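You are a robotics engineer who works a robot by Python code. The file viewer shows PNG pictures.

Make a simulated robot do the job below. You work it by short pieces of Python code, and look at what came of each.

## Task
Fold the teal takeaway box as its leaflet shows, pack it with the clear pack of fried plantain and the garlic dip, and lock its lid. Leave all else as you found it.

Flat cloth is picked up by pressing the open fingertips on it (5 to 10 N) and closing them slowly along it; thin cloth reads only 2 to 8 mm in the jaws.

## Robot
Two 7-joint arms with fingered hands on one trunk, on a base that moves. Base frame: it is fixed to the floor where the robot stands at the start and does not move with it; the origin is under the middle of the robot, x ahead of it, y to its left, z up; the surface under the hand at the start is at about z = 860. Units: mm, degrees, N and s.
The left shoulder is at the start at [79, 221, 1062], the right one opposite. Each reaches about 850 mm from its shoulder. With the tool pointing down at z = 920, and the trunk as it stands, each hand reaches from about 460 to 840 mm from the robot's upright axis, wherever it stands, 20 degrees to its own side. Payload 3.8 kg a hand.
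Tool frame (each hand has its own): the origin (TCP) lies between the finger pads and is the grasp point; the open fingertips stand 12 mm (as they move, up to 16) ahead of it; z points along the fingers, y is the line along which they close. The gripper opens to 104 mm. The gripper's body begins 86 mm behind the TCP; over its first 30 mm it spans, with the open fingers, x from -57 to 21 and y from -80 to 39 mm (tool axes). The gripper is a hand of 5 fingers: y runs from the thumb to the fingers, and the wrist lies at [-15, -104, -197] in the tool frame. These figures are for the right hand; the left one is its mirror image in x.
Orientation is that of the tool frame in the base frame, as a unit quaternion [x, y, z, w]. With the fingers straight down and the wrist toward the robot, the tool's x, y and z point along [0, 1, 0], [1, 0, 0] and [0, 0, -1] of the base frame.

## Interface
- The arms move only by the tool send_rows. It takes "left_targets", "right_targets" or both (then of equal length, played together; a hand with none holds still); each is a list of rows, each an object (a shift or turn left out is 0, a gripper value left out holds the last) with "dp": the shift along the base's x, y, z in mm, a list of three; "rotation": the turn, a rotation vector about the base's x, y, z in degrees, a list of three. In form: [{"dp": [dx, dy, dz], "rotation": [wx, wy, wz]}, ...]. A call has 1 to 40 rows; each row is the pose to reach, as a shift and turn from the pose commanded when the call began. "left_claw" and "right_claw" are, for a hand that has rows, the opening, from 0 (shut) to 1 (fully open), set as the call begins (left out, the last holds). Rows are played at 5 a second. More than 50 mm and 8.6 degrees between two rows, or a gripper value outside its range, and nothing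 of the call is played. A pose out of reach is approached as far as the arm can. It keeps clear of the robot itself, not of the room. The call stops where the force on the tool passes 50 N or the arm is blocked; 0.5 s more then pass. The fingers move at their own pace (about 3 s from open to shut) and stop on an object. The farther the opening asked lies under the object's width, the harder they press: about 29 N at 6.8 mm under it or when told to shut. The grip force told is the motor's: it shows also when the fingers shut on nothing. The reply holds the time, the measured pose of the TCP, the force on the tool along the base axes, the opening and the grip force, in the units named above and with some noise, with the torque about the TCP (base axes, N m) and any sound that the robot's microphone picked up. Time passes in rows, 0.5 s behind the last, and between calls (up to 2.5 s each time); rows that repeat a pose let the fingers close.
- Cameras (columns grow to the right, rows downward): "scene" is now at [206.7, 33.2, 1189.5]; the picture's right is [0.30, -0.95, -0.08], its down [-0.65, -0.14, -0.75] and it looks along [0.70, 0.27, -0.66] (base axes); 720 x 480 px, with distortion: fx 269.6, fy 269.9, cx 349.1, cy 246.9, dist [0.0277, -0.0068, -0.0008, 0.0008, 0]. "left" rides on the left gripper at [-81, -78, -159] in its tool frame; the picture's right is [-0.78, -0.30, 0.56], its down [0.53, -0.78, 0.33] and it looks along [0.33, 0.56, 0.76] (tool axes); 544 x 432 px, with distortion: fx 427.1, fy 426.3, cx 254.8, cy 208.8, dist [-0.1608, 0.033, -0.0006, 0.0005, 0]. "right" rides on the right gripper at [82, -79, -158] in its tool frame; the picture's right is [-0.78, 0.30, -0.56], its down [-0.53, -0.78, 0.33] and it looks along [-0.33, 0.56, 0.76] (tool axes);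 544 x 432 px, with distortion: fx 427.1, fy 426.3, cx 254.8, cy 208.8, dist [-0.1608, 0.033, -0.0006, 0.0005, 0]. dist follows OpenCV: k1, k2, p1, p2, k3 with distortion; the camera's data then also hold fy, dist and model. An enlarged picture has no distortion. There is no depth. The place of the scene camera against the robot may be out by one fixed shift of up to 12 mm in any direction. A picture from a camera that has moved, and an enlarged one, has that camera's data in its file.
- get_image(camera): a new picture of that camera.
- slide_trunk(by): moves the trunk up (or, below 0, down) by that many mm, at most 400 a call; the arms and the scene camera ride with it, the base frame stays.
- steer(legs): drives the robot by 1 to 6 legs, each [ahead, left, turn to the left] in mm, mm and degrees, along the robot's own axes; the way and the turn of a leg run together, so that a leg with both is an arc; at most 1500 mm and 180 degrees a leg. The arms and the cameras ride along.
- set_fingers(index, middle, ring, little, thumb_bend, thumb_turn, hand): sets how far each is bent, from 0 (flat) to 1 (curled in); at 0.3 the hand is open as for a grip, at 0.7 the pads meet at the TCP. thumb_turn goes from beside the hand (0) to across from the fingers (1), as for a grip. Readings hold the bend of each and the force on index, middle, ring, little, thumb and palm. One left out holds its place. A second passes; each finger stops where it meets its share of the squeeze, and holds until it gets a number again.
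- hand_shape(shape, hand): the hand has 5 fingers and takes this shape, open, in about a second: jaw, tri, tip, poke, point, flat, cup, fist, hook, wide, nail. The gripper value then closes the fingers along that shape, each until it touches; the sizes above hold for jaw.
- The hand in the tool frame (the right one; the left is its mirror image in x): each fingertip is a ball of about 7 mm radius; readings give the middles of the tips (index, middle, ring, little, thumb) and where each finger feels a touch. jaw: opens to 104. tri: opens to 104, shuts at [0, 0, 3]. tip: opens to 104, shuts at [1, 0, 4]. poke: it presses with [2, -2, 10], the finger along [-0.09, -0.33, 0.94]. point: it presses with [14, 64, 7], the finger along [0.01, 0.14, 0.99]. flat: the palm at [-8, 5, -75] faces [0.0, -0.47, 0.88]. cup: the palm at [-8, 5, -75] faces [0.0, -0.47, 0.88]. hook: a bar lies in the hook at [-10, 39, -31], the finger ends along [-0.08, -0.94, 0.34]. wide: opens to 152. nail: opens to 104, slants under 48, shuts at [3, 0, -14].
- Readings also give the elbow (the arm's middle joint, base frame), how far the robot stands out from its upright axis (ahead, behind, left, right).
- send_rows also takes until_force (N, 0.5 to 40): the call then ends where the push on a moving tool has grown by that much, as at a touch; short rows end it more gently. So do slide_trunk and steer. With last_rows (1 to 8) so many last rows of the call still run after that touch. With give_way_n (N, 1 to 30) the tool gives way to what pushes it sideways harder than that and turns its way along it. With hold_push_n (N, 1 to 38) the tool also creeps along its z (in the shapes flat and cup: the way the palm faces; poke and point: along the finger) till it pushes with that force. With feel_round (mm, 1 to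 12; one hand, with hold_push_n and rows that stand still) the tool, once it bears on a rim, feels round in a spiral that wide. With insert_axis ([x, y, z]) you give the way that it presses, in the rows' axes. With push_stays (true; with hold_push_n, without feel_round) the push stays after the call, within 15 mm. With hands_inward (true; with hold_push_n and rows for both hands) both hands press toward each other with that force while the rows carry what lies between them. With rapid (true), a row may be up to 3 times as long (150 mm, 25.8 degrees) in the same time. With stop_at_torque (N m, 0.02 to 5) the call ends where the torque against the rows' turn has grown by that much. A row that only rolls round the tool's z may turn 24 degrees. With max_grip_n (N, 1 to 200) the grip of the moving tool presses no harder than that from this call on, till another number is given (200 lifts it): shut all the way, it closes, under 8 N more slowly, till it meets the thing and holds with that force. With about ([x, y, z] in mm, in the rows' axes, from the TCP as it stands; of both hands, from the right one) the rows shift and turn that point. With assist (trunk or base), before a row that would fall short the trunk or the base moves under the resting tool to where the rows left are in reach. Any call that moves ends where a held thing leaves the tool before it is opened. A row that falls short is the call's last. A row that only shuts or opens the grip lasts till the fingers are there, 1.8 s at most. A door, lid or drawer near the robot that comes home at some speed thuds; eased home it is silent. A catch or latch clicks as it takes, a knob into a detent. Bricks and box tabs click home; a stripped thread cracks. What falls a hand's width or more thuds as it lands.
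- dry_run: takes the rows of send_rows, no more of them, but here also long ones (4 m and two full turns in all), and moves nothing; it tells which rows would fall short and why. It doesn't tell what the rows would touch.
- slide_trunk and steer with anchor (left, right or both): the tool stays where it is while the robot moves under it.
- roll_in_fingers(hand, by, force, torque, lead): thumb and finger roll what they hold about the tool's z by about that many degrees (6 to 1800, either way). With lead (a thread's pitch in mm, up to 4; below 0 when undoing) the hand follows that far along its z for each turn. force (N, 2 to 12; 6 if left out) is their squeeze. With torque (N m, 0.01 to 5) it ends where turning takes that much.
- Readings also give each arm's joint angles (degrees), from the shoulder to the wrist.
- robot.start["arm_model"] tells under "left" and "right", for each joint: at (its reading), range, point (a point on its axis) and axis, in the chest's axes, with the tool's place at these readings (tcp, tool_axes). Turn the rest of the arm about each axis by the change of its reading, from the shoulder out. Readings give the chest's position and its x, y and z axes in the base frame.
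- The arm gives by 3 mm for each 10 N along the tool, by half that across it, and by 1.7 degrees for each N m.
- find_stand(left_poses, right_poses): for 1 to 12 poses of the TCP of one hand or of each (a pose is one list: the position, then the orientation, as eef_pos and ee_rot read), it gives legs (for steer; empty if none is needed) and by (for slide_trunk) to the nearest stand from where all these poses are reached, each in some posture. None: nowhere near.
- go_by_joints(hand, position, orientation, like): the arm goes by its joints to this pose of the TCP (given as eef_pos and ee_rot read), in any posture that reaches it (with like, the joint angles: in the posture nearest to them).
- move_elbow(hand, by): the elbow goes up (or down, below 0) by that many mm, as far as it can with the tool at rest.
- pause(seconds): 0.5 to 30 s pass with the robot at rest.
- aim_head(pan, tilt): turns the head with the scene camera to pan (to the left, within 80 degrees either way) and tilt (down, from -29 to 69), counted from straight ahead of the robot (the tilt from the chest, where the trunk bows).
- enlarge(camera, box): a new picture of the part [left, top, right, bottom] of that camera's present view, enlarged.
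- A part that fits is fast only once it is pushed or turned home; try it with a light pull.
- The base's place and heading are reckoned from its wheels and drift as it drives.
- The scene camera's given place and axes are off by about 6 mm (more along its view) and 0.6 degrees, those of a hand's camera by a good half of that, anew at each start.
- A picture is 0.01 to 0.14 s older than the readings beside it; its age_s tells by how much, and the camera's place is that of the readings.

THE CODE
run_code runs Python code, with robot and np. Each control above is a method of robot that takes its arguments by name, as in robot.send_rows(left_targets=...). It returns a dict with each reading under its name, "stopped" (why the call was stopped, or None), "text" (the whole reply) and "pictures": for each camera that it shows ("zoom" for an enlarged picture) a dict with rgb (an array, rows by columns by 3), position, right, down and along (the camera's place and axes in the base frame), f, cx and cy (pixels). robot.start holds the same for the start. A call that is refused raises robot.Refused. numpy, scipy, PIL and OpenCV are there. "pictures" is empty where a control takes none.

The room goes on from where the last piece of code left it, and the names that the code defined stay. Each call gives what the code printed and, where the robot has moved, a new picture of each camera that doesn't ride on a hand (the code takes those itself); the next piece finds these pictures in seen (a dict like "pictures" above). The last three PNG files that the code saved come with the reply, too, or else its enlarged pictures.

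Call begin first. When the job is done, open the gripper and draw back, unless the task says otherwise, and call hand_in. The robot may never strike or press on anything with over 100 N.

Request:
begin()

```text
The code runs in /workdir/runs/start0.
time: 0.0
left_eef_pos: [421.9, 248.9, 996.4]
left_ee_rot: [0.707, 0.707, 0.0, -0.001]
left_contact_force: [-0.1, 0.3, 0.4]
left_torque: [0.02, 0.01, 0.01]
left_opening: 103.7
left_grip_force: 0.1
left_shape: jaw
left_bend: [0.3, 0.3, 0.3, 0.3, 0.3, 0.97]
left_finger forces: [0.0, 0.0, 0.0, 0.1, 0.1, 0.0]
left_fingertips: [[-6.2, 58.2, 3.0], [11.3, 59.3, 4.0], [28.3, 60.0, 0.2], [42.7, 57.1, -18.8], [-0.2, -58.6, 1.8]]
left_joint angles: [53.6, 55.6, -3.6, 139.0, 65.6, -114.9, 45.5]
left_elbow: [209.4, 459.3, 953.7]
right_eef_pos: [516.0, -115.2, 1058.8]
right_ee_rot: [0.707, 0.707, 0.001, 0.001]
right_contact_force: [-0.6, 0.3, -0.3]
right_torque: [0.01, 0.01, -0.03]
right_opening: 103.6
right_grip_force: 0.1
right_shape: jaw
right_bend: [0.3, 0.3, 0.3, 0.3, 0.3, 0.97]
right_finger forces: [0.0, 0.0, 0.0, 0.0, 0.0, 0.1]
right_fingertips: [[5.6, 57.8, 3.7], [-10.9, 59.1, 3.6], [-28.0, 59.3, -0.7], [-43.8, 57.3, -18.2], [0.0, -58.2, 2.0]]
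right_joint angles: [102.7, 39.9, -54.1, 112.7, -114.0, 108.1, -120.3]
right_elbow: [317.9, -389.4, 1074.5]
trunk travel left (down, up): [-150.0, 306.0]
robot x, y, heading: [1.0, 0.4, -0.2]
stands out: [591.0, 321.0, 541.0, 465.0]
chest position: [40.6, 0.3, 1072.8]
chest axes: [[0.9699, 0.0001, -0.2435], [-0.0001, 1.0, 0.0], [0.2435, 0.0, 0.9699]]
head pan, tilt: [18.0, 27.8]
at 0 s; pictures: scene
```

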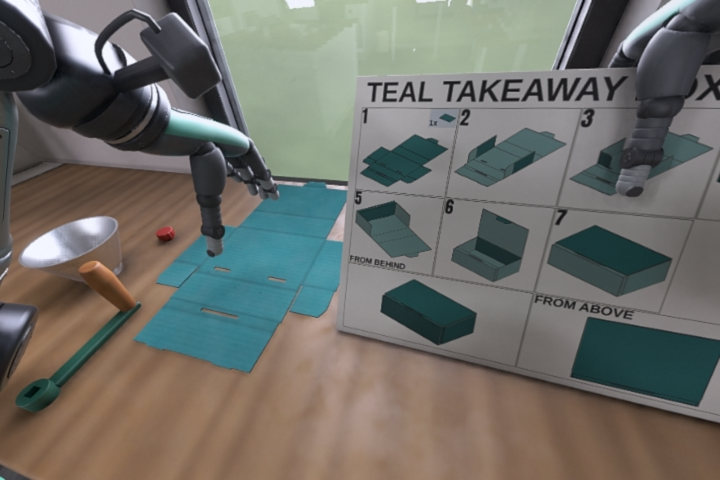

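```python
import os, json
from PIL import Image
print(os.getcwd(), os.listdir('.'))
print({k:(v if k!='pictures' else list(v.keys())) for k,v in robot.start.items() if k not in('text',)})
r=robot.enlarge(camera='scene',box=[340,70,580,230])
r=robot.enlarge(camera='scene',box=[340,180,580,360])
r=robot.enlarge(camera='scene',box=[120,170,360,390])
```

```text
/workdir/runs/start0 ['now.json', '.link', '.new', '.mark', '.shown', 'printed.txt', 'pics']
{'stopped': None, 'time': 0.0, 'left_eef_pos': [421.9, 248.9, 996.4], 'left_ee_rot': [0.707, 0.707, 0.0, -0.001], 'left_contact_force': [-0.1, 0.3, 0.4], 'left_torque': [0.02, 0.01, 0.01], 'left_opening': 103.7, 'left_grip_force': 0.1, 'left_shape': 'jaw', 'left_bend': [0.3, 0.3, 0.3, 0.3, 0.3, 0.97], 'left_finger forces': [0.0, 0.0, 0.0, 0.1, 0.1, 0.0], 'left_fingertips': [[-6.2, 58.2, 3.0], [11.3, 59.3, 4.0], [28.3, 60.0, 0.2], [42.7, 57.1, -18.8], [-0.2, -58.6, 1.8]], 'left_joint angles': [53.6, 55.6, -3.6, 139.0, 65.6, -114.9, 45.5], 'left_elbow': [209.4, 459.3, 953.7], 'right_eef_pos': [516.0, -115.2, 1058.8], 'right_ee_rot': [0.707, 0.707, 0.001, 0.001], 'right_contact_force': [-0.6, 0.3, -0.3], 'right_torque': [0.01, 0.01, -0.03], 'right_opening': 103.6, 'right_grip_force': 0.1, 'right_shape': 'jaw', 'right_bend': [0.3, 0.3, 0.3, 0.3, 0.3, 0.97], 'right_finger forces': [0.0, 0.0, 0.0, 0.0, 0.0, 0.1], 'right_fingertips': [[5.6, 57.8, 3.7], [-10.9, 59.1, 3.6], [-28.0, 59.3, -0.7], [-43.8, 57.3, -18.2], [0.0, -58.2, 2.0]], 'right_joint angles': [102.7, 39.9, -54.1, 112.7, -114.0, 108.1, -120.3], 'right_elbow': [317.9, -389.4, 1074.5], 'trunk travel left (down, up)': [-150.0, 306.0], 'robot x, y, heading': [1.0, 0.4, -0.2], 'stands out': [591.0, 321.0, 541.0, 465.0], 'chest position': [40.6, 0.3, 1072.8], 'chest axes': [[0.9699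, 0.0001, -0.2435], [-0.0001, 1.0, 0.0], [0.2435, 0.0, 0.9699]], 'head pan, tilt': [18.0, 27.8], 'pictures': ['scene', 'right', 'left'], 'arm_model': {'left': {'at': [53.62, 55.63, -3.61, 138.98, 65.61, -114.93, 45.5], 'range': [[-66.0, 170.0], [-23.0, 147.0], [-147.0, 147.0], [2.0, 144.0], [-164.0, 164.0], [-115.0, 115.0], [-172.0, 172.0]], 'point': [[39.2, 152.1, 0.1], [39.2, 221.1, 0.1], [79.1, 293.4, -29.2], [190.8, 461.1, -74.7], [221.3, 408.5, 15.8], [237.5, 264.4, 185.3], [280.3, 264.4, 150.7]], 'axis': [[0.0, -1.0, 0.0], [0.5925, 0.0, 0.8056], [-0.4547, -0.8255, 0.3344], [0.6263, -0.5633, -0.5388], [-0.0725, 0.6461, -0.7598], [-0.4482, -0.7017, -0.5539], [-0.7774, 0.0001, 0.629]], 'slides': [False, False, False, False, False, False, False], 'tcp': [386.6, 249.4, 19.3], 'tool_axes': [[-0.0006, 1.0, -0.0008], [0.9702, 0.0008, 0.2423], [0.2423, -0.0007, -0.9702]]}, 'right': {'at': [102.71, 39.88, -54.06, 112.67, -113.96, 108.13, -120.29], 'range': [[-66.0, 170.0], [-23.0, 147.0], [-147.0, 147.0], [2.0, 144.0], [-164.0, 164.0], [-115.0, 115.0], [-172.0, 172.0]], 'point': [[39.2, -152.1, 0.1], [39.2, -221.1, 0.1], [104.8, -277.3, 15.0], [269.0, -390.0, 69.9], [299.9, -314.3, 142.0], [313.1, -131.3, 268.9], [355.9, -131.3, 234.3]], 'axis': [[0.0, -1.0, 0.0], [0.2206, 0.0, -0.9754], [0.7485, -0.6412, 0.1693], [-0.5457, -0.4504, 0.7066], [0.0592, 0.8204, 0.5687], [-0.5422, 0.5048, -0.6718], [0.7782, -0.0001, -0.6281]], 'slides': [False, False, False, False, False, False, False], 'tcp': [462.4, -116.3, 103.0], 'tool_axes': [[0.0003, 1.0, 0.0003], [0.9699, -0.0004, 0.2435], [0.2435, 0.0002, -0.9699]]}}}
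at 0 s; pictures: 002_zoom.png, 003_zoom.png, 004_zoom.png
```

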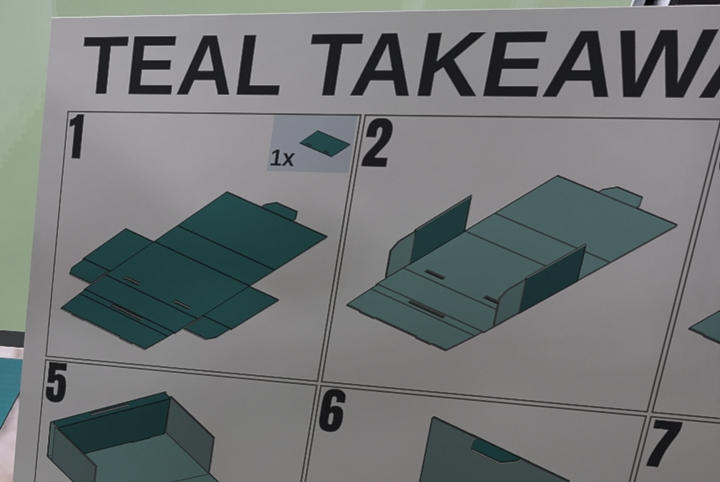

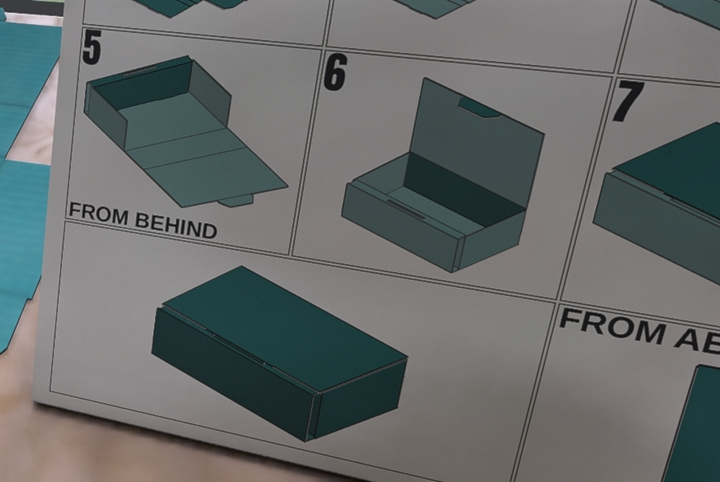

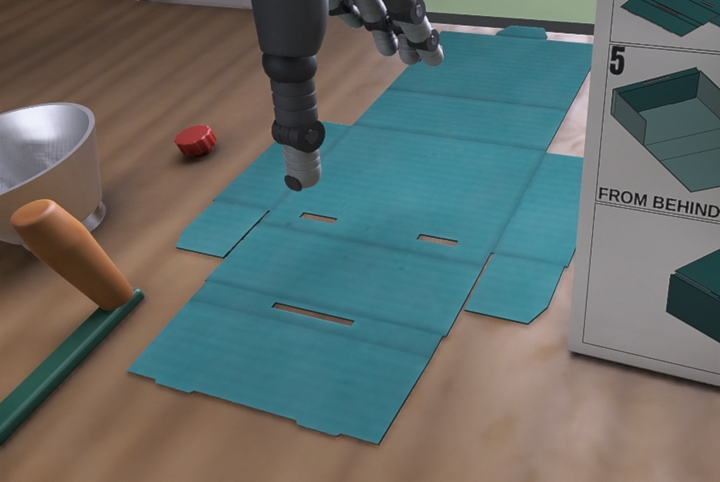

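```python
def save(pic,name):
    Image.fromarray(np.asarray(pic['rgb']).astype(np.uint8)).save(name)
r=robot.aim_head(pan=-25,tilt=25)
print(r['text'])
print(r['pictures'].keys())
r=robot.get_image(camera='scene'); save(r['pictures']['scene'],'a.png')
r=robot.get_image(camera='left'); save(r['pictures']['left'],'b.png')
r=robot.get_image(camera='right'); save(r['pictures']['right'],'c.png')
print({k:v for k,v in r['pictures']['right'].items() if k!='rgb'})
```

```text
time: 1.5
left_eef_pos: [419.9, 249.4, 994.2]
left_ee_rot: [0.706, 0.708, 0.0, -0.001]
left_contact_force: [-0.1, 0.0, -0.5]
left_torque: [0.03, 0.02, -0.02]
left_opening: 103.7
left_grip_force: 0.1
left_shape: jaw
left_bend: [0.3, 0.3, 0.3, 0.3, 0.3, 0.97]
left_finger forces: [0.0, 0.0, 0.0, 0.0, 0.1, 0.1]
left_fingertips: [[-6.2, 58.2, 3.0], [11.3, 59.3, 4.0], [28.3, 60.0, 0.2], [42.7, 57.1, -18.8], [-0.2, -58.6, 1.8]]
left_joint angles: [53.6, 55.6, -3.6, 139.0, 65.6, -115.0, 45.5]
left_elbow: [209.4, 459.3, 953.7]
right_eef_pos: [515.4, -116.2, 1058.1]
right_ee_rot: [0.707, 0.707, 0.0, 0.0]
right_contact_force: [-0.1, -0.2, 0.7]
right_torque: [-0.02, -0.02, -0.01]
right_opening: 103.6
right_grip_force: 0.1
right_shape: jaw
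right_bend: [0.3, 0.3, 0.3, 0.3, 0.3, 0.97]
right_finger forces: [0.0, 0.1, 0.1, 0.0, 0.1, 0.1]
right_fingertips: [[5.6, 57.8, 3.7], [-10.9, 59.1, 3.6], [-28.0, 59.3, -0.7], [-43.8, 57.3, -18.2], [0.0, -58.2, 2.0]]
right_joint angles: [102.7, 39.9, -54.1, 112.7, -113.9, 108.2, -120.3]
right_elbow: [317.9, -389.4, 1074.5]
trunk travel left (down, up): [-150.0, 306.0]
robot x, y, heading: [1.0, 0.4, -0.2]
stands out: [591.0, 321.0, 541.0, 465.0]
chest position: [40.2, 0.4, 1072.9]
chest axes: [[0.97, 0.0, -0.243], [-0.0001, 1.0, 0.0], [0.243, 0.0, 0.97]]
head pan, tilt: [-25.1, 24.9]
dict_keys([])
{'position': array([ 435.8,  -35.4, 1217.3]), 'right': array([ 0.2973, -0.7759,  0.5564]), 'down': array([-0.7759, -0.5359, -0.3328]), 'along': array([ 0.5564, -0.3328, -0.7614]), 'f': 427.1, 'cx': 254.8, 'cy': 208.8, 'fy': 426.3, 'dist': array([-0.1608,  0.033 , -0.0006,  0.0005,  0.    ]), 'model': 'radial', 'age_s': 0.084}
at 2 s; pictures: scene, a.png, b.png, c.png
```

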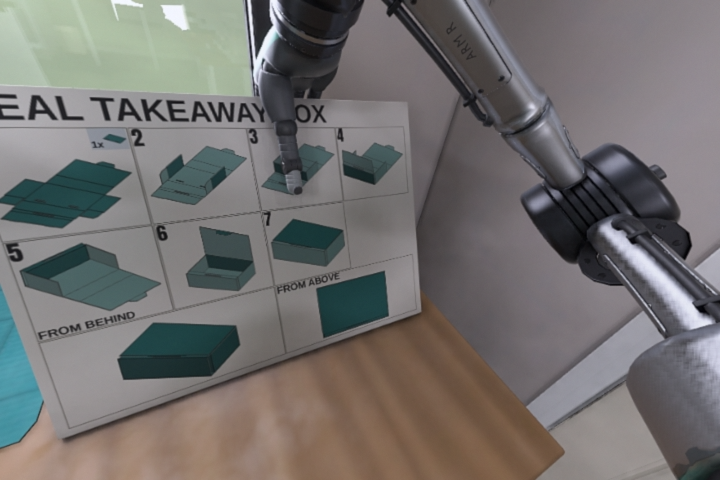

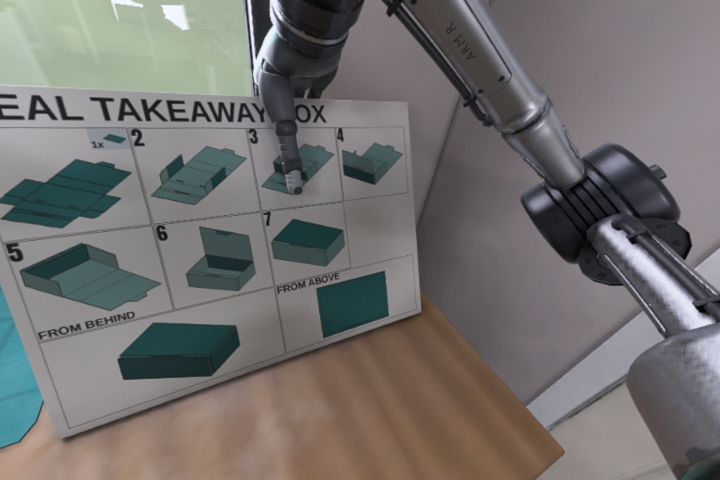

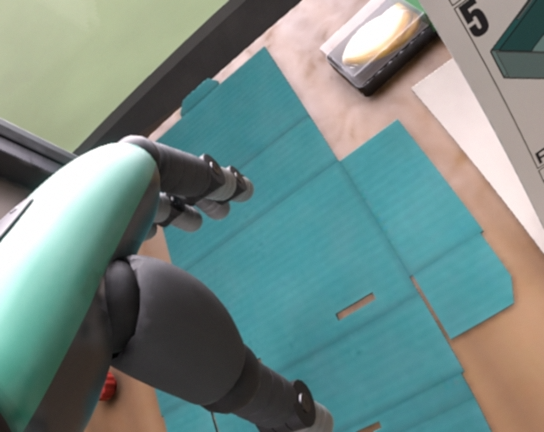

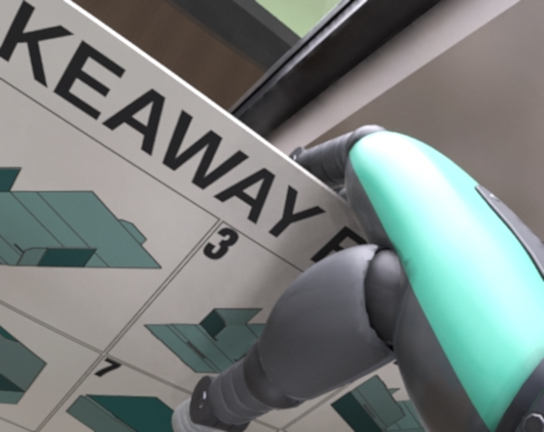

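```python
import cv2
from scipy.spatial.transform import Rotation as Rot
np.set_printoptions(precision=1,suppress=True,linewidth=160)
def Kof(p):
    return np.array([[p['f'],0,p['cx']],[0,p.get('fy',p['f']),p['cy']],[0,0,1.]])
def dof(p):
    d=p.get('dist',None)
    return np.zeros(5) if d is None else np.array(d,float)
def ray(p,uv):
    n=cv2.undistortPointsIter(np.array([[uv]],float),Kof(p),dof(p),None,None,(3,50,1e-9))[0,0]
    d=n[0]*np.array(p['right'])+n[1]*np.array(p['down'])+np.array(p['along'])
    return np.array(p['position'],float),d/np.linalg.norm(d)
def onz(p,uv,z=860):
    o,d=ray(p,uv); return o+d*(z-o[2])/d[2]
def proj(p,X):
    X=np.atleast_2d(np.array(X,float))-np.array(p['position'])
    C=np.stack([X@p['right'],X@p['down'],X@p['along']],1)
    uv,_=cv2.projectPoints(C,np.zeros(3),np.zeros(3),Kof(p),dof(p))
    return uv[:,0]
def tri(obs):
    A=np.zeros((3,3));b=np.zeros(3)
    for p,uv in obs:
        o,d=ray(p,uv);M=np.eye(3)-np.outer(d,d);A+=M;b+=M@o
    X=np.linalg.solve(A,b)
    return X,[round(float(np.linalg.norm(np.cross(X-ray(p,uv)[0],ray(p,uv)[1]))),1) for p,uv in obs]
S0=robot.start['pictures']['scene']; S1=seen['scene']
print({k:v for k,v in S1.items() if k!='rgb'})
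print('BL',onz(S0,(337,331)),onz(S1,(62,439)),'BR',onz(S1,(421,313)))
R0=r['pictures']['right']
for nm,uv in dict(c1=(135,340),c2=(248,373),tab=(314,182),lidL=(270,183),earR=(318,316),earR2=(291,311),earL=(156,283),slotR=(277,279),slotL=(222,270),slot=(219,312),cap=(165,234),bowl=(75,265),knife=(35,398),handle=(135,305)).items():
    print(nm,onz(S0,uv))
for uv in [(358,76),(600,68)]:
    print(ray(S0,uv))
print(ray(S1,(408,102)))
print(onz(S1,(565,452)),onz(S1,(422,295)))
```

```text
{'position': array([ 204. ,  -45.8, 1195.8]), 'right': array([-0.4, -0.9,  0.1]), 'down': array([-0.6,  0.2, -0.8]), 'along': array([ 0.7, -0.4, -0.6]), 'f': 269.6, 'cx': 349.1, 'cy': 246.9, 'fy': 269.9, 'dist': array([ 0., -0., -0.,  0.,  0.]), 'model': 'radial', 'age_s': 0.115}
BL [388.1 134.2 860. ] [392.8 135.9 860. ] BR [ 395.5 -298.1  860. ]
c1 [302.2 407.6 860. ]
c2 [304.9 222.5 860. ]
tab [783.9 338.2 860. ]
lidL [758.4 455.1 860. ]
earR [403.9 169.2 860. ]
earR2 [401.9 212.1 860. ]
earL [396.  468.6 860. ]
slotR [454.3 265.1 860. ]
slotL [450.1 373.5 860. ]
slot [372.7 319.5 860. ]
cap [512.5 566.7 860. ]
bowl [394.3 666.5 860. ]
knife [209.  461.9 860. ]
handle [350.  463.3 860. ]
(array([ 206.7,   33.2, 1189.5]), array([ 0.9,  0.3, -0.2]))
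(array([ 206.7,   33.2, 1189.5]), array([ 0.9, -0.3, -0.2]))
(array([ 204. ,  -45.8, 1195.8]), array([ 0.8, -0.6, -0.1]))
[ 184.1 -335.2  860. ] [ 427.  -323.7  860. ]
at 2 s; pictures: none, as the robot has not moved
```

```python
np.set_printoptions(precision=2,suppress=True,linewidth=160)
o,d=ray(S1,(408,102)); print('TR',o+d*(-298-o[1])/d[1])
o,d=ray(S0,(358,76)); print('TL',o+d*(135-o[1])/d[1])
print(tri([(S0,(585,113)),(S1,(252,135)),(R0,(220,243))]))
print(tri([(S0,(561,216)),(S1,(268,219)),(R0,(108,368))]))
print(proj(R0,[[575,-110,1055],[457,-116,1056]]))
```

```text
TR [ 547.79 -298.   1132.94]
TL [ 547.12  135.   1131.7 ]
(array([ 499.27,  -78.06, 1107.11]), [3.2, 4.2, 1.6])
(array([ 461.5 ,  -81.34, 1030.68]), [2.1, 3.0, 1.1])
[[271.74 182.37]
 [201.81 412.4 ]]
at 2 s; pictures: none, as the robot has not moved
```

```python
def plane(p,a,b):
    o,d1=ray(p,a);_,d2=ray(p,b);n=np.cross(d1,d2);n/=np.linalg.norm(n);return n,n@o
def line2(P,Q,y):
    return np.linalg.solve(np.array([P[0],Q[0],[0,1,0]]),[P[1],Q[1],y])
P=plane(S0,(358,76),(620,67));Q=plane(R0,(75,2),(290,165));Q1=plane(S1,(0,86),(408,102))
for y in (135,0,-116,-298): print(line2(P,Q,y),line2(Q1,Q,y))
r=robot.enlarge(camera='scene',box=[200,40,400,200])
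r=robot.enlarge(camera='right',box=[220,90,420,250])
```

```text
[ 517.12  135.   1136.83] [ 514.72  135.   1139.29]
[ 515.37    0.   1136.5 ] [ 512.3     0.   1139.63]
[ 513.86 -116.   1136.21] [ 510.23 -116.   1139.92]
[ 511.5  -298.   1135.75] [ 506.98 -298.   1140.38]
at 2 s; pictures: 010_zoom.png, 011_zoom.png
```

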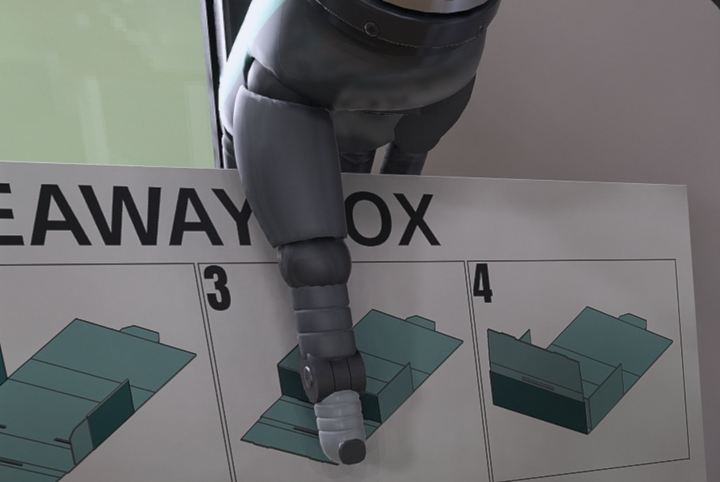

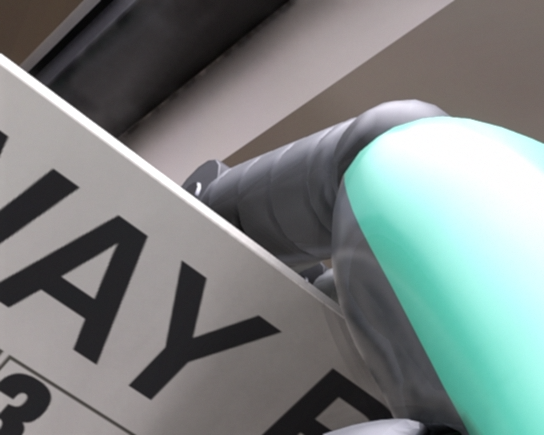

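```python
def brief(r):
    s='t=%.1f stop=%s'%(r['time'],r['stopped'])
    for h in ('left','right'):
        s+='\n %s p=%s q=%s F=%s T=%s open=%s'%(h[0].upper(),r[h+'_eef_pos'],r[h+'_ee_rot'],r[h+'_contact_force'],r[h+'_torque'],r[h+'_opening'])
    for k in r:
        if k not in robot.start and k!='text': s+='\n  %s: %s'%(k,r[k])
    print(s)
print(robot.dry_run(right_targets=[{'dp':[0,0,120]}])['text'])
r=robot.send_rows(right_targets=[{'dp':[0,0,10*i]} for i in range(1,13)],until_force=3)
print(r['text'])
```

```text
every row is in reach
right fingertips at the last pose, as now bent (base frame): [[573.0, -110.0, 1176.0], [574.0, -127.0, 1175.0], [574.0, -144.0, 1179.0], [572.0, -159.0, 1198.0], [456.0, -116.0, 1177.0]]
time: 7.0
left_eef_pos: [419.5, 249.4, 994.6]
left_ee_rot: [0.707, 0.707, 0.0, -0.001]
left_contact_force: [0.5, -0.1, 0.2]
left_torque: [0.03, 0.02, 0.01]
left_opening: 103.7
left_grip_force: 0.0
left_shape: jaw
left_bend: [0.3, 0.3, 0.3, 0.3, 0.3, 0.97]
left_finger forces: [0.1, 0.0, 0.0, 0.0, 0.0, 0.1]
left_fingertips: [[-6.2, 58.2, 3.0], [11.3, 59.3, 4.0], [28.3, 60.0, 0.2], [42.7, 57.1, -18.8], [-0.2, -58.6, 1.8]]
left_joint angles: [54.7, 55.5, -3.7, 138.9, 66.1, -115.5, 45.7]
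left_elbow: [209.5, 462.3, 949.9]
right_eef_pos: [514.2, -115.1, 1177.7]
right_ee_rot: [0.707, 0.707, 0.001, 0.001]
right_contact_force: [-0.1, 0.4, -0.2]
right_torque: [0.0, -0.01, -0.02]
right_opening: 103.4
right_grip_force: 0.0
right_shape: jaw
right_bend: [0.3, 0.3, 0.3, 0.3, 0.3, 0.97]
right_finger forces: [0.0, 0.1, 0.0, 0.1, 0.0, 0.0]
right_fingertips: [[5.6, 57.8, 3.7], [-10.9, 59.1, 3.6], [-28.0, 59.3, -0.7], [-43.8, 57.3, -18.2], [0.0, -58.2, 2.0]]
right_joint angles: [133.8, 37.4, -71.6, 94.1, -95.0, 104.2, -124.8]
right_elbow: [294.2, -378.0, 1188.2]
right joints allow a turn about the tool's z of: [90.0, -40.0]
trunk travel left (down, up): [-150.0, 306.0]
robot x, y, heading: [1.0, 0.4, -0.2]
stands out: [590.0, 321.0, 541.0, 451.0]
chest position: [41.2, 0.5, 1069.2]
chest axes: [[0.9692, 0.0001, -0.2464], [-0.0001, 1.0, 0.0], [0.2464, 0.0, 0.9692]]
head pan, tilt: [-25.1, 24.9]
at 7 s; pictures: scene
```

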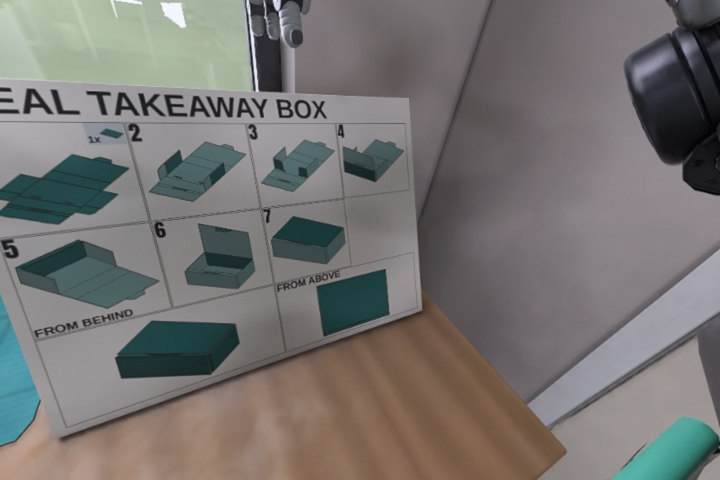

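```python
r=robot.enlarge(camera='scene',box=[135,120,255,210])
r=robot.enlarge(camera='scene',box=[240,120,345,200])
r=robot.enlarge(camera='scene',box=[325,120,425,200])
```

```text
at 7 s; pictures: 015_zoom.png, 016_zoom.png, 017_zoom.png
```

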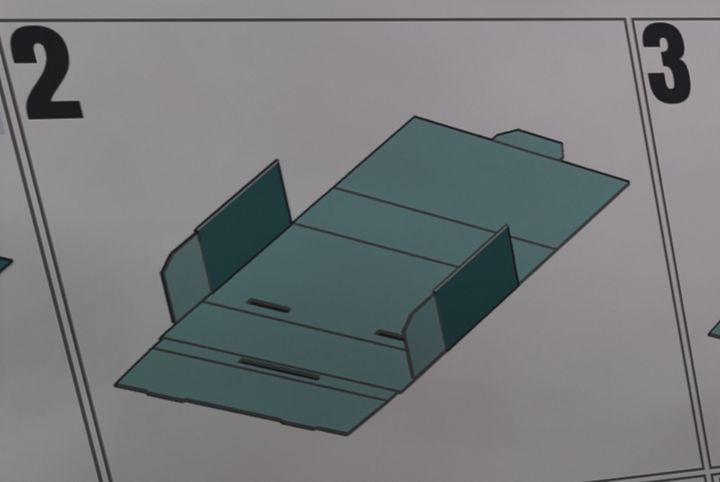

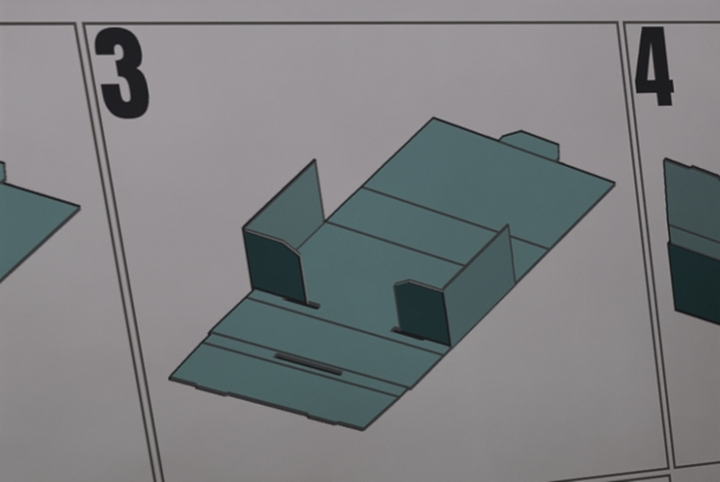

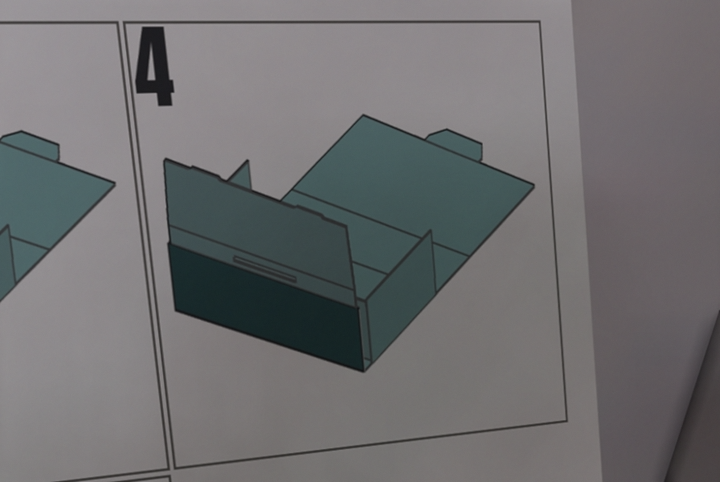

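```python
r=robot.enlarge(camera='scene',box=[0,220,170,335])
r=robot.enlarge(camera='scene',box=[160,210,280,300])
r=robot.enlarge(camera='scene',box=[255,200,365,280])
```

```text
at 7 s; pictures: 018_zoom.png, 019_zoom.png, 020_zoom.png
```

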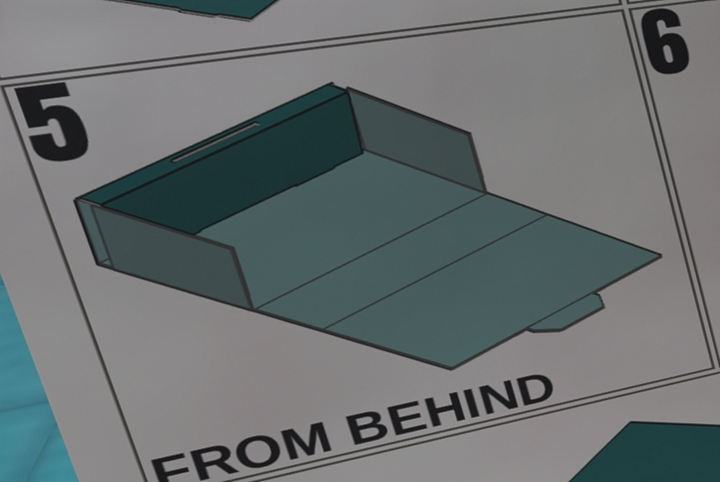

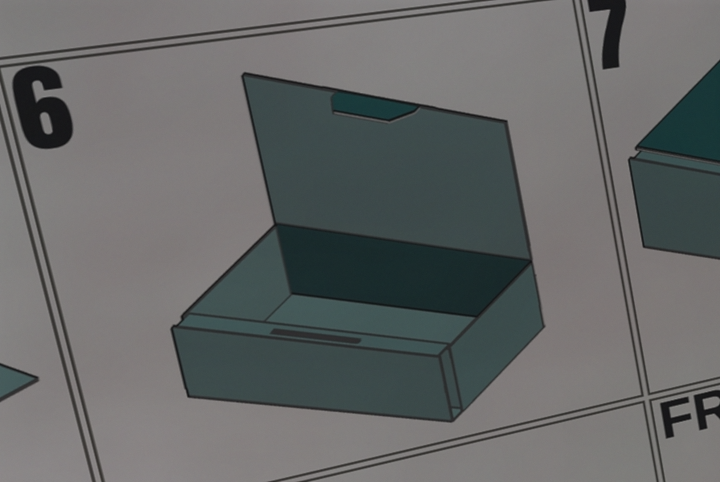

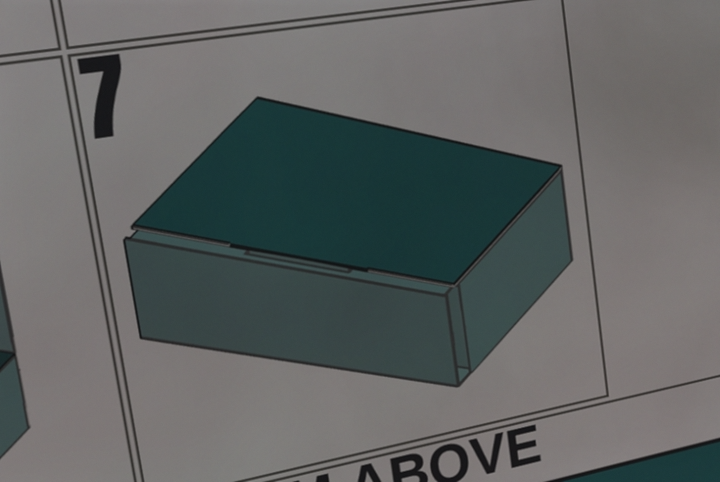

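```python
r=robot.enlarge(camera='scene',box=[95,300,255,400])
r=robot.enlarge(camera='scene',box=[270,245,420,345])
r=robot.enlarge(camera='right',box=[0,0,544,432])
```

```text
at 7 s; pictures: 021_zoom.png, 022_zoom.png, 023_zoom.png
```

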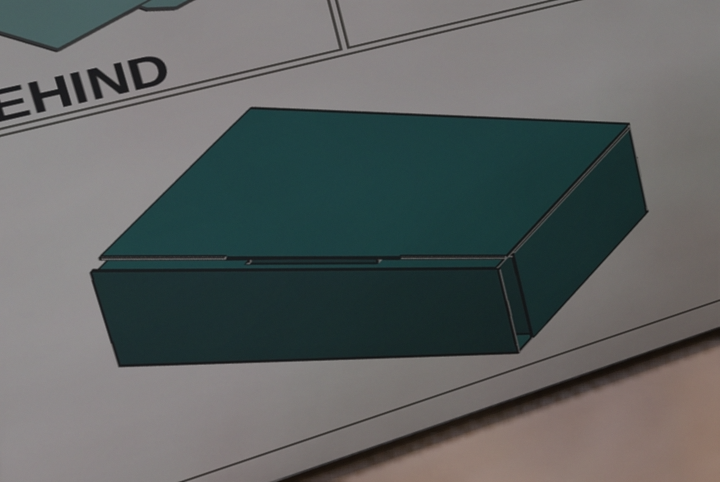

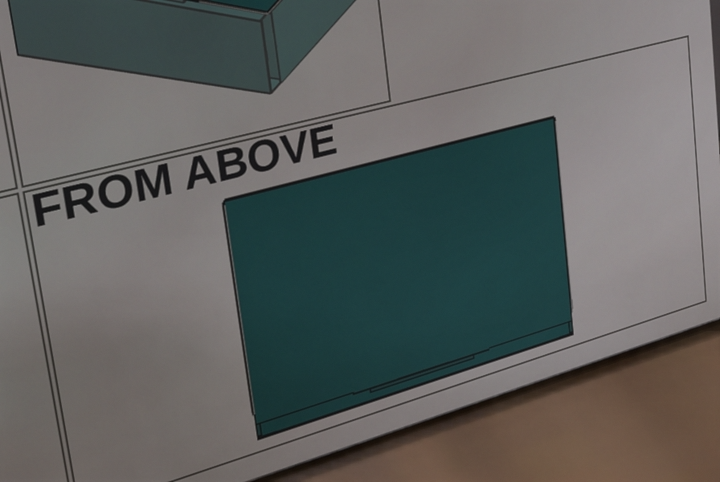

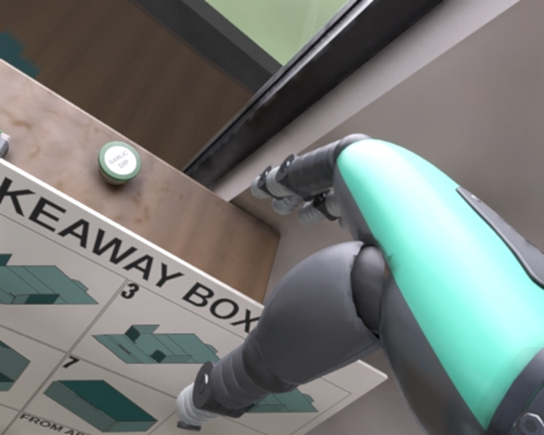

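```python
r=robot.aim_head(pan=0,tilt=-25)
r=robot.get_image(camera='scene'); save(r['pictures']['scene'],'a.png')
r=robot.aim_head(pan=75,tilt=30)
r=robot.get_image(camera='scene'); save(r['pictures']['scene'],'b.png')
r=robot.aim_head(pan=40,tilt=65)
```

```text
at 12 s; pictures: scene, a.png, b.png
```

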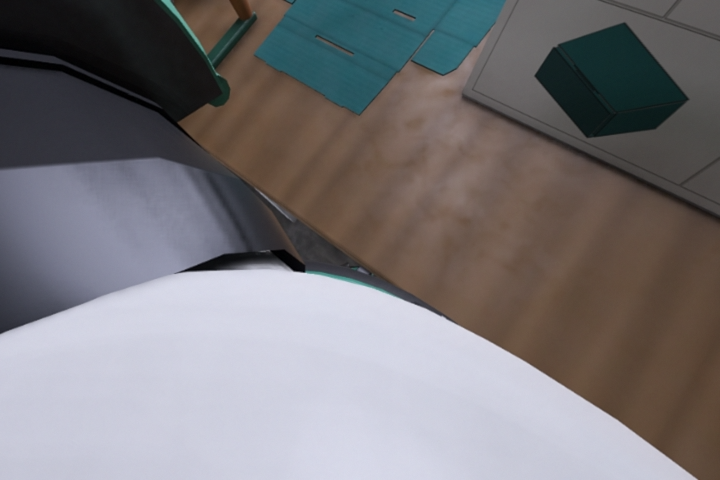

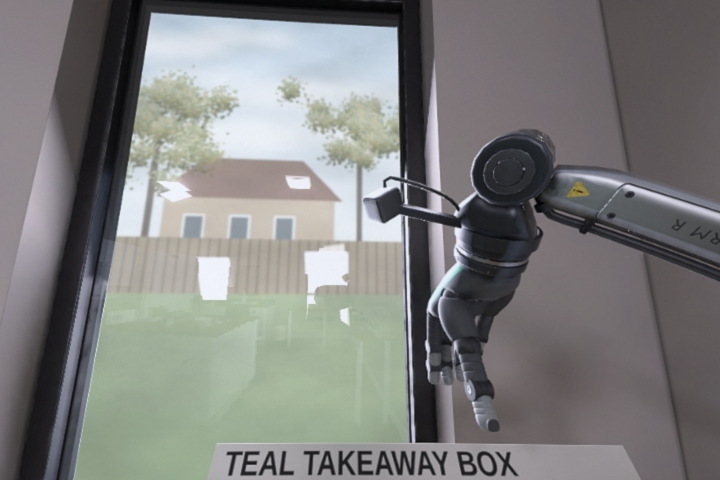

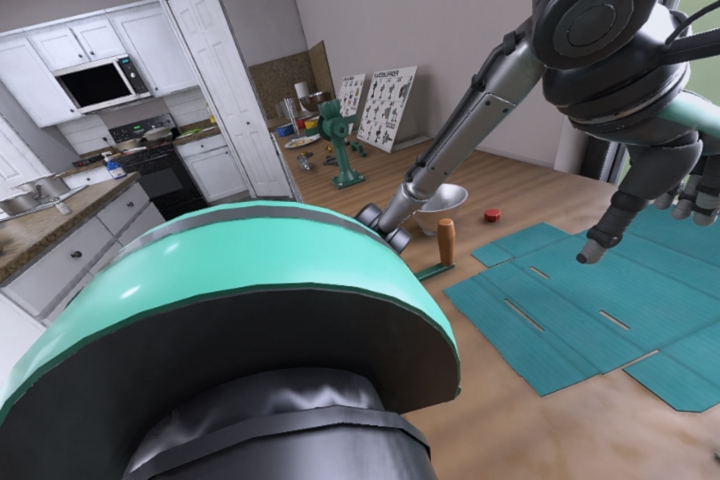

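```python
r=robot.slide_trunk(by=280); brief(r)
print(r['chest position'],r['chest axes'],r['trunk travel left (down, up)'],r['left_elbow'],r['right_elbow'],r['stands out'])
r=robot.aim_head(pan=10,tilt=45)
```

```text
t=16.0 stop=None
 L p=[420.9, 249.1, 1274.3] q=[0.708, 0.706, -0.002, -0.001] F=[-0.3, -0.2, -0.3] T=[0.02, 0.0, -0.02] open=103.7
 R p=[515.2, -116.9, 1455.4] q=[0.707, 0.708, -0.002, -0.001] F=[0.4, 0.0, -0.8] T=[-0.02, 0.02, -0.02] open=103.4
[-30.2, 0.5, 1359.6] [[1.0, 0.0, -0.0029], [0.0, 1.0, -0.0001], [0.0029, 0.0001, 1.0]] [-430.0, 26.0] [151.8, 457.6, 1258.1] [246.3, -351.5, 1479.5] [592.0, 321.0, 537.0, 429.0]
at 17 s; pictures: scene
```

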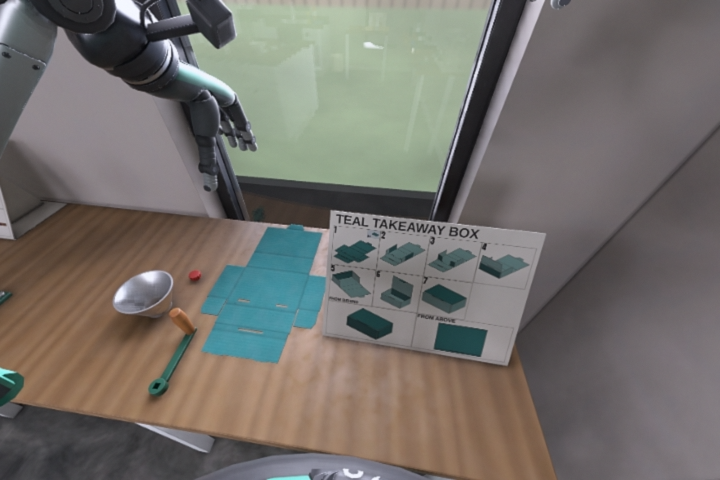

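```python
S2=seen['scene']
print(S2['position'])
for uv in [(212,440),(207,451),(138,424),(15,410)]: print(uv,onz(S2,uv,0),onz(S2,uv,50),onz(S2,uv,800))
for uv in [(10,402),(420,478),(215,438)]: print('edge',onz(S2,uv))
for uv in [(268,227),(322,232),(203,349),(278,362),(326,333),(508,365),(60,203),(250,221)]: print(uv,onz(S2,uv))
r=robot.aim_head(pan=50,tilt=69)
r=robot.get_image(camera='left'); save(r['pictures']['left'],'b.png');L2=r['pictures']['left']
r=robot.get_image(camera='right'); save(r['pictures']['right'],'c.png');R2=r['pictures']['right']
```

```text
[  93.9   16.4 1483.8]
(212, 440) [232.85 667.89   0.  ] [228.17 645.94  50.  ] [157.93 316.64 800.  ]
(207, 451) [192.96 668.45   0.  ] [189.62 646.47  50.  ] [139.55 316.89 800.  ]
(138, 424) [ 232.7  1037.55   -0.  ] [ 228.02 1003.14   50.  ] [157.86 486.99 800.  ]
(15, 410) [ 186.16 1653.41    0.  ] [ 183.05 1598.24   50.  ] [136.42 770.8  800.  ]
edge [143.06 729.34 860.  ]
edge [165.06 -96.18 860.  ]
edge [156.11 286.35 860.  ]
(268, 227) [750.44 421.31 860.  ]
(322, 232) [758.08 228.57 860.  ]
(203, 349) [310.22 404.23 860.  ]
(278, 362) [311.   219.77 860.  ]
(326, 333) [398.34 128.35 860.  ]
(508, 365) [ 396.33 -292.98  860.  ]
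(60, 203) [ 742.4  1244.06  860.  ]
(250, 221) [770.12 497.04 860.  ]
at 19 s; pictures: scene, b.png, c.png
```

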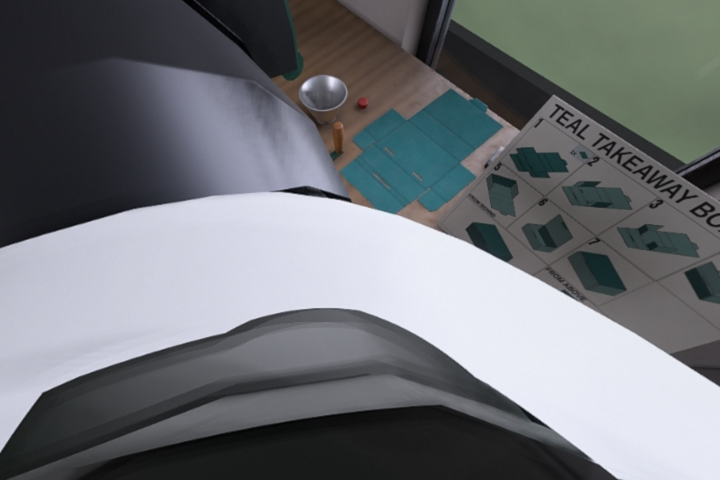

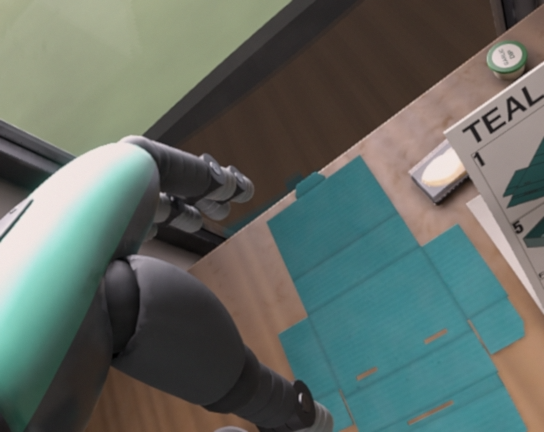

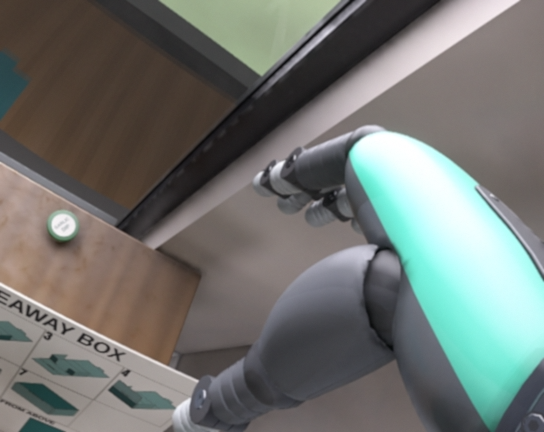

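```python
r=robot.aim_head(pan=0,tilt=50)
r=robot.steer(legs=[[-30,280,0]]); brief(r); print(r['robot x, y, heading'])
```

```text
t=23.3 stop=None
 L p=[391.7, 525.2, 1275.4] q=[0.709, 0.705, -0.002, 0.0] F=[0.4, 0.3, 0.3] T=[0.0, -0.03, 0.0] open=103.7
 R p=[484.9, 159.0, 1458.2] q=[0.707, 0.707, -0.002, -0.001] F=[0.3, 0.9, 0.0] T=[-0.06, 0.0, -0.03] open=103.4
[-28.7, 275.5, -0.5]
at 23 s; pictures: scene
```

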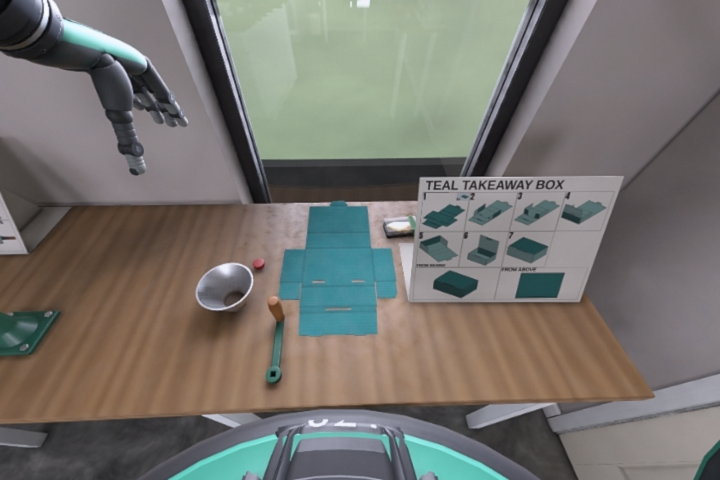

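```python
S3=seen['scene']; print(S3['position'])
r=robot.enlarge(camera='scene',box=[230,195,450,342]); Z1=r['pictures']['zoom']
r=robot.enlarge(camera='scene',box=[360,195,450,255]); Z2=r['pictures']['zoom']
r=robot.enlarge(camera='right',box=[0,0,544,432]); Z3=r['pictures']['zoom']
print({k:v for k,v in Z1.items() if k!='rgb'})
```

```text
[  59.2  276.7 1475.9]
{'position': array([  59.2,  276.7, 1475.9]), 'right': array([-0., -1.,  0.]), 'down': array([-0.77,  0.  , -0.64]), 'along': array([ 0.64, -0.  , -0.77]), 'f': 886.1, 'cx': 389.7, 'cy': 170.3, 'age_s': 0.088}
at 23 s; pictures: 040_zoom.png, 041_zoom.png, 042_zoom.png
```

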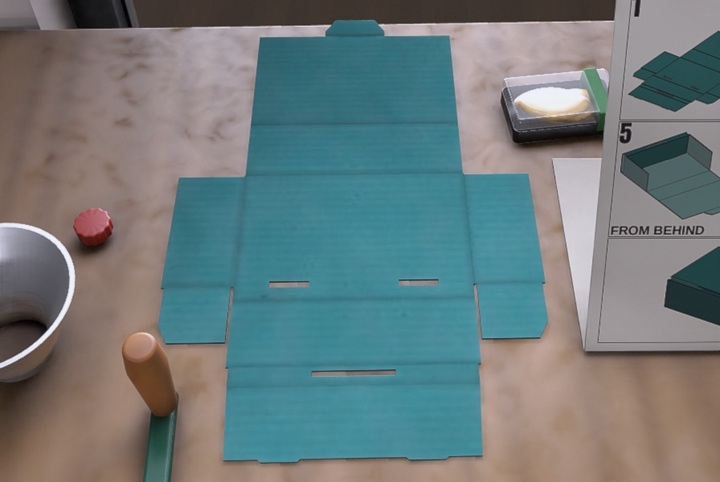

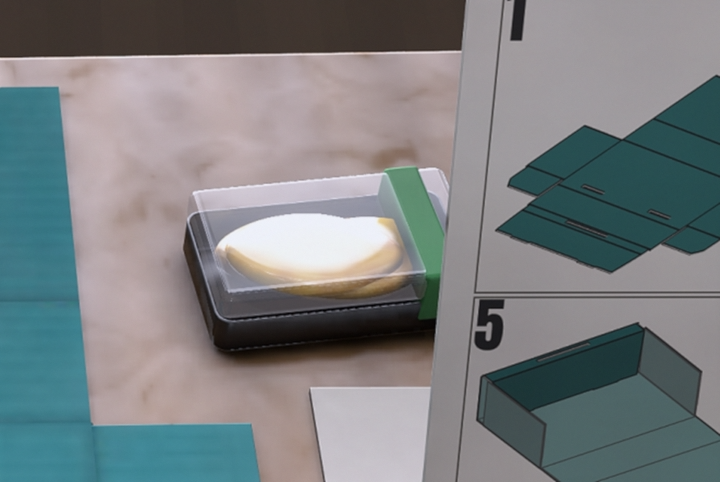

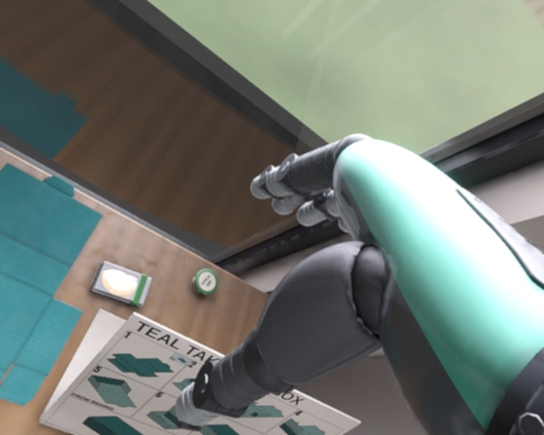

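```python
def ortho(p,x0,x1,y0,y1,z=861,s=2.0,grid=50,name=None):
    H=int((x1-x0)*s);W=int((y1-y0)*s)
    xs=x1-(np.arange(H)+.5)/s; ys=y1-(np.arange(W)+.5)/s
    X,Y=np.meshgrid(xs,ys,indexing='ij')
    P=np.stack([X.ravel(),Y.ravel(),np.full(X.size,z)],1)-np.array(p['position'])
    a=P@p['right'];b=P@p['down'];c=P@p['along']
    u=a/c;v=b/c;r2=u*u+v*v;k=dof(p)
    f=1+k[0]*r2+k[1]*r2**2+k[4]*r2**3
    uu=u*f+2*k[2]*u*v+k[3]*(r2+2*u*u);vv=v*f+k[2]*(r2+2*v*v)+2*k[3]*u*v
    K=Kof(p)
    mx=(K[0,0]*uu+K[0,2]);my=(K[1,1]*vv+K[1,2]);mx[c<=0]=-1
    im=cv2.remap(np.asarray(p['rgb']).astype(np.uint8),mx.reshape(H,W).astype(np.float32),my.reshape(H,W).astype(np.float32),cv2.INTER_CUBIC)
    if grid:
        ov=im.copy()
        for x in np.arange(np.ceil(x0/grid)*grid,x1,grid):
            yy=int((x1-x)*s);cv2.line(ov,(0,yy),(W,yy),(255,255,0),1);cv2.putText(im,'%d'%x,(2,yy-2),0,0.4,(255,255,0),1);cv2.putText(ov,'%d'%x,(2,yy-2),0,0.4,(255,255,0),1)
        for y in np.arange(np.ceil(y0/grid)*grid,y1,grid):
            xx=int((y1-y)*s);cv2.line(ov,(xx,0),(xx,H),(255,255,0),1);cv2.putText(im,'%d'%y,(xx+2,12),0,0.4,(255,255,0),1);cv2.putText(ov,'%d'%y,(xx+2,12),0,0.4,(255,255,0),1)
        im=cv2.addWeighted(im,.7,ov,.3,0)
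    if name: Image.fromarray(im).save(name)
    return im
ortho(Z1,280,820,100,560,name='a.png')
pts=dict(innerL=(224,460),innerR=(482,456),frontTopL=(226,368),frontTopR=(481,364),slotL=(312,374),slotR=(396,372),baseFL=(232,299),baseFR=(475,296),earLin=(224,343),earRin=(483,338),earLout=(167,343),earRout=(541,337),sideLF=(162,288),sideRF=(544,283),sideLB=(179,178),sideRB=(528,174),baseBL=(246,177),baseBR=(463,174),backL=(251,125),backR=(457,122),lidL=(260,37),lidR=(450,36),tabL=(326,36),tabR=(384,36),tabTL=(335,20),tabTR=(375,20),s1a=(269,284),s1b=(309,284),s2a=(399,282),s2b=(438,282),t1a=(260,462),t1b=(298,462),t2a=(409,460),t2b=(447,459),board=(585,351),foot=(553,158))
for k,v in pts.items(): print(k,onz(Z1,v,861))
r=robot.enlarge(camera='right',box=[70,240,250,330]);Z4=r['pictures']['zoom'];save(Z4,'b.png')
```

```text
innerL [303.61 392.61 861.  ]
innerR [306.   209.34 861.  ]
frontTopL [375.24 399.41 861.  ]
frontTopR [378.07 205.06 861.  ]
slotL [370.07 333.7  861.  ]
slotR [371.56 270.04 861.  ]
baseFL [436.19 401.57 861.  ]
baseFR [438.5  205.71 861.  ]
earLin [396.54 403.4  861.  ]
earRin [400.38 201.95 861.  ]
earLout [396.66 447.64 861.  ]
earRout [401.14 156.6  861.  ]
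sideLF [446.71 459.57 861.  ]
sideRF [450.71 148.56 861.  ]
sideLB [562.13 462.91 861.  ]
sideRB [566.08 149.72 861.  ]
baseBL [563.16 403.03 861.  ]
baseBR [566.21 208.21 861.  ]
backL [626.51 404.67 861.  ]
backR [629.95 210.3  861.  ]
lidL [749.82 407.3  861.  ]
lidR [751.   211.23 861.  ]
tabL [751.23 339.3  861.  ]
tabR [751.12 279.41 861.  ]
tabTL [776.24 330.91 861.  ]
tabTR [776.16 288.88 861.  ]
s1a [450.31 372.97 861.  ]
s1b [450.23 340.36 861.  ]
s2a [451.97 266.95 861.  ]
s2b [451.89 235.08 861.  ]
t1a [302.09 366.95 861.  ]
t1b [302.01 340.03 861.  ]
t2a [303.23 261.36 861.  ]
t2b [303.88 234.36 861.  ]
board [388.9  123.99 861.  ]
foot [584.97 124.92 861.  ]
at 23 s; pictures: a.png, b.png
```

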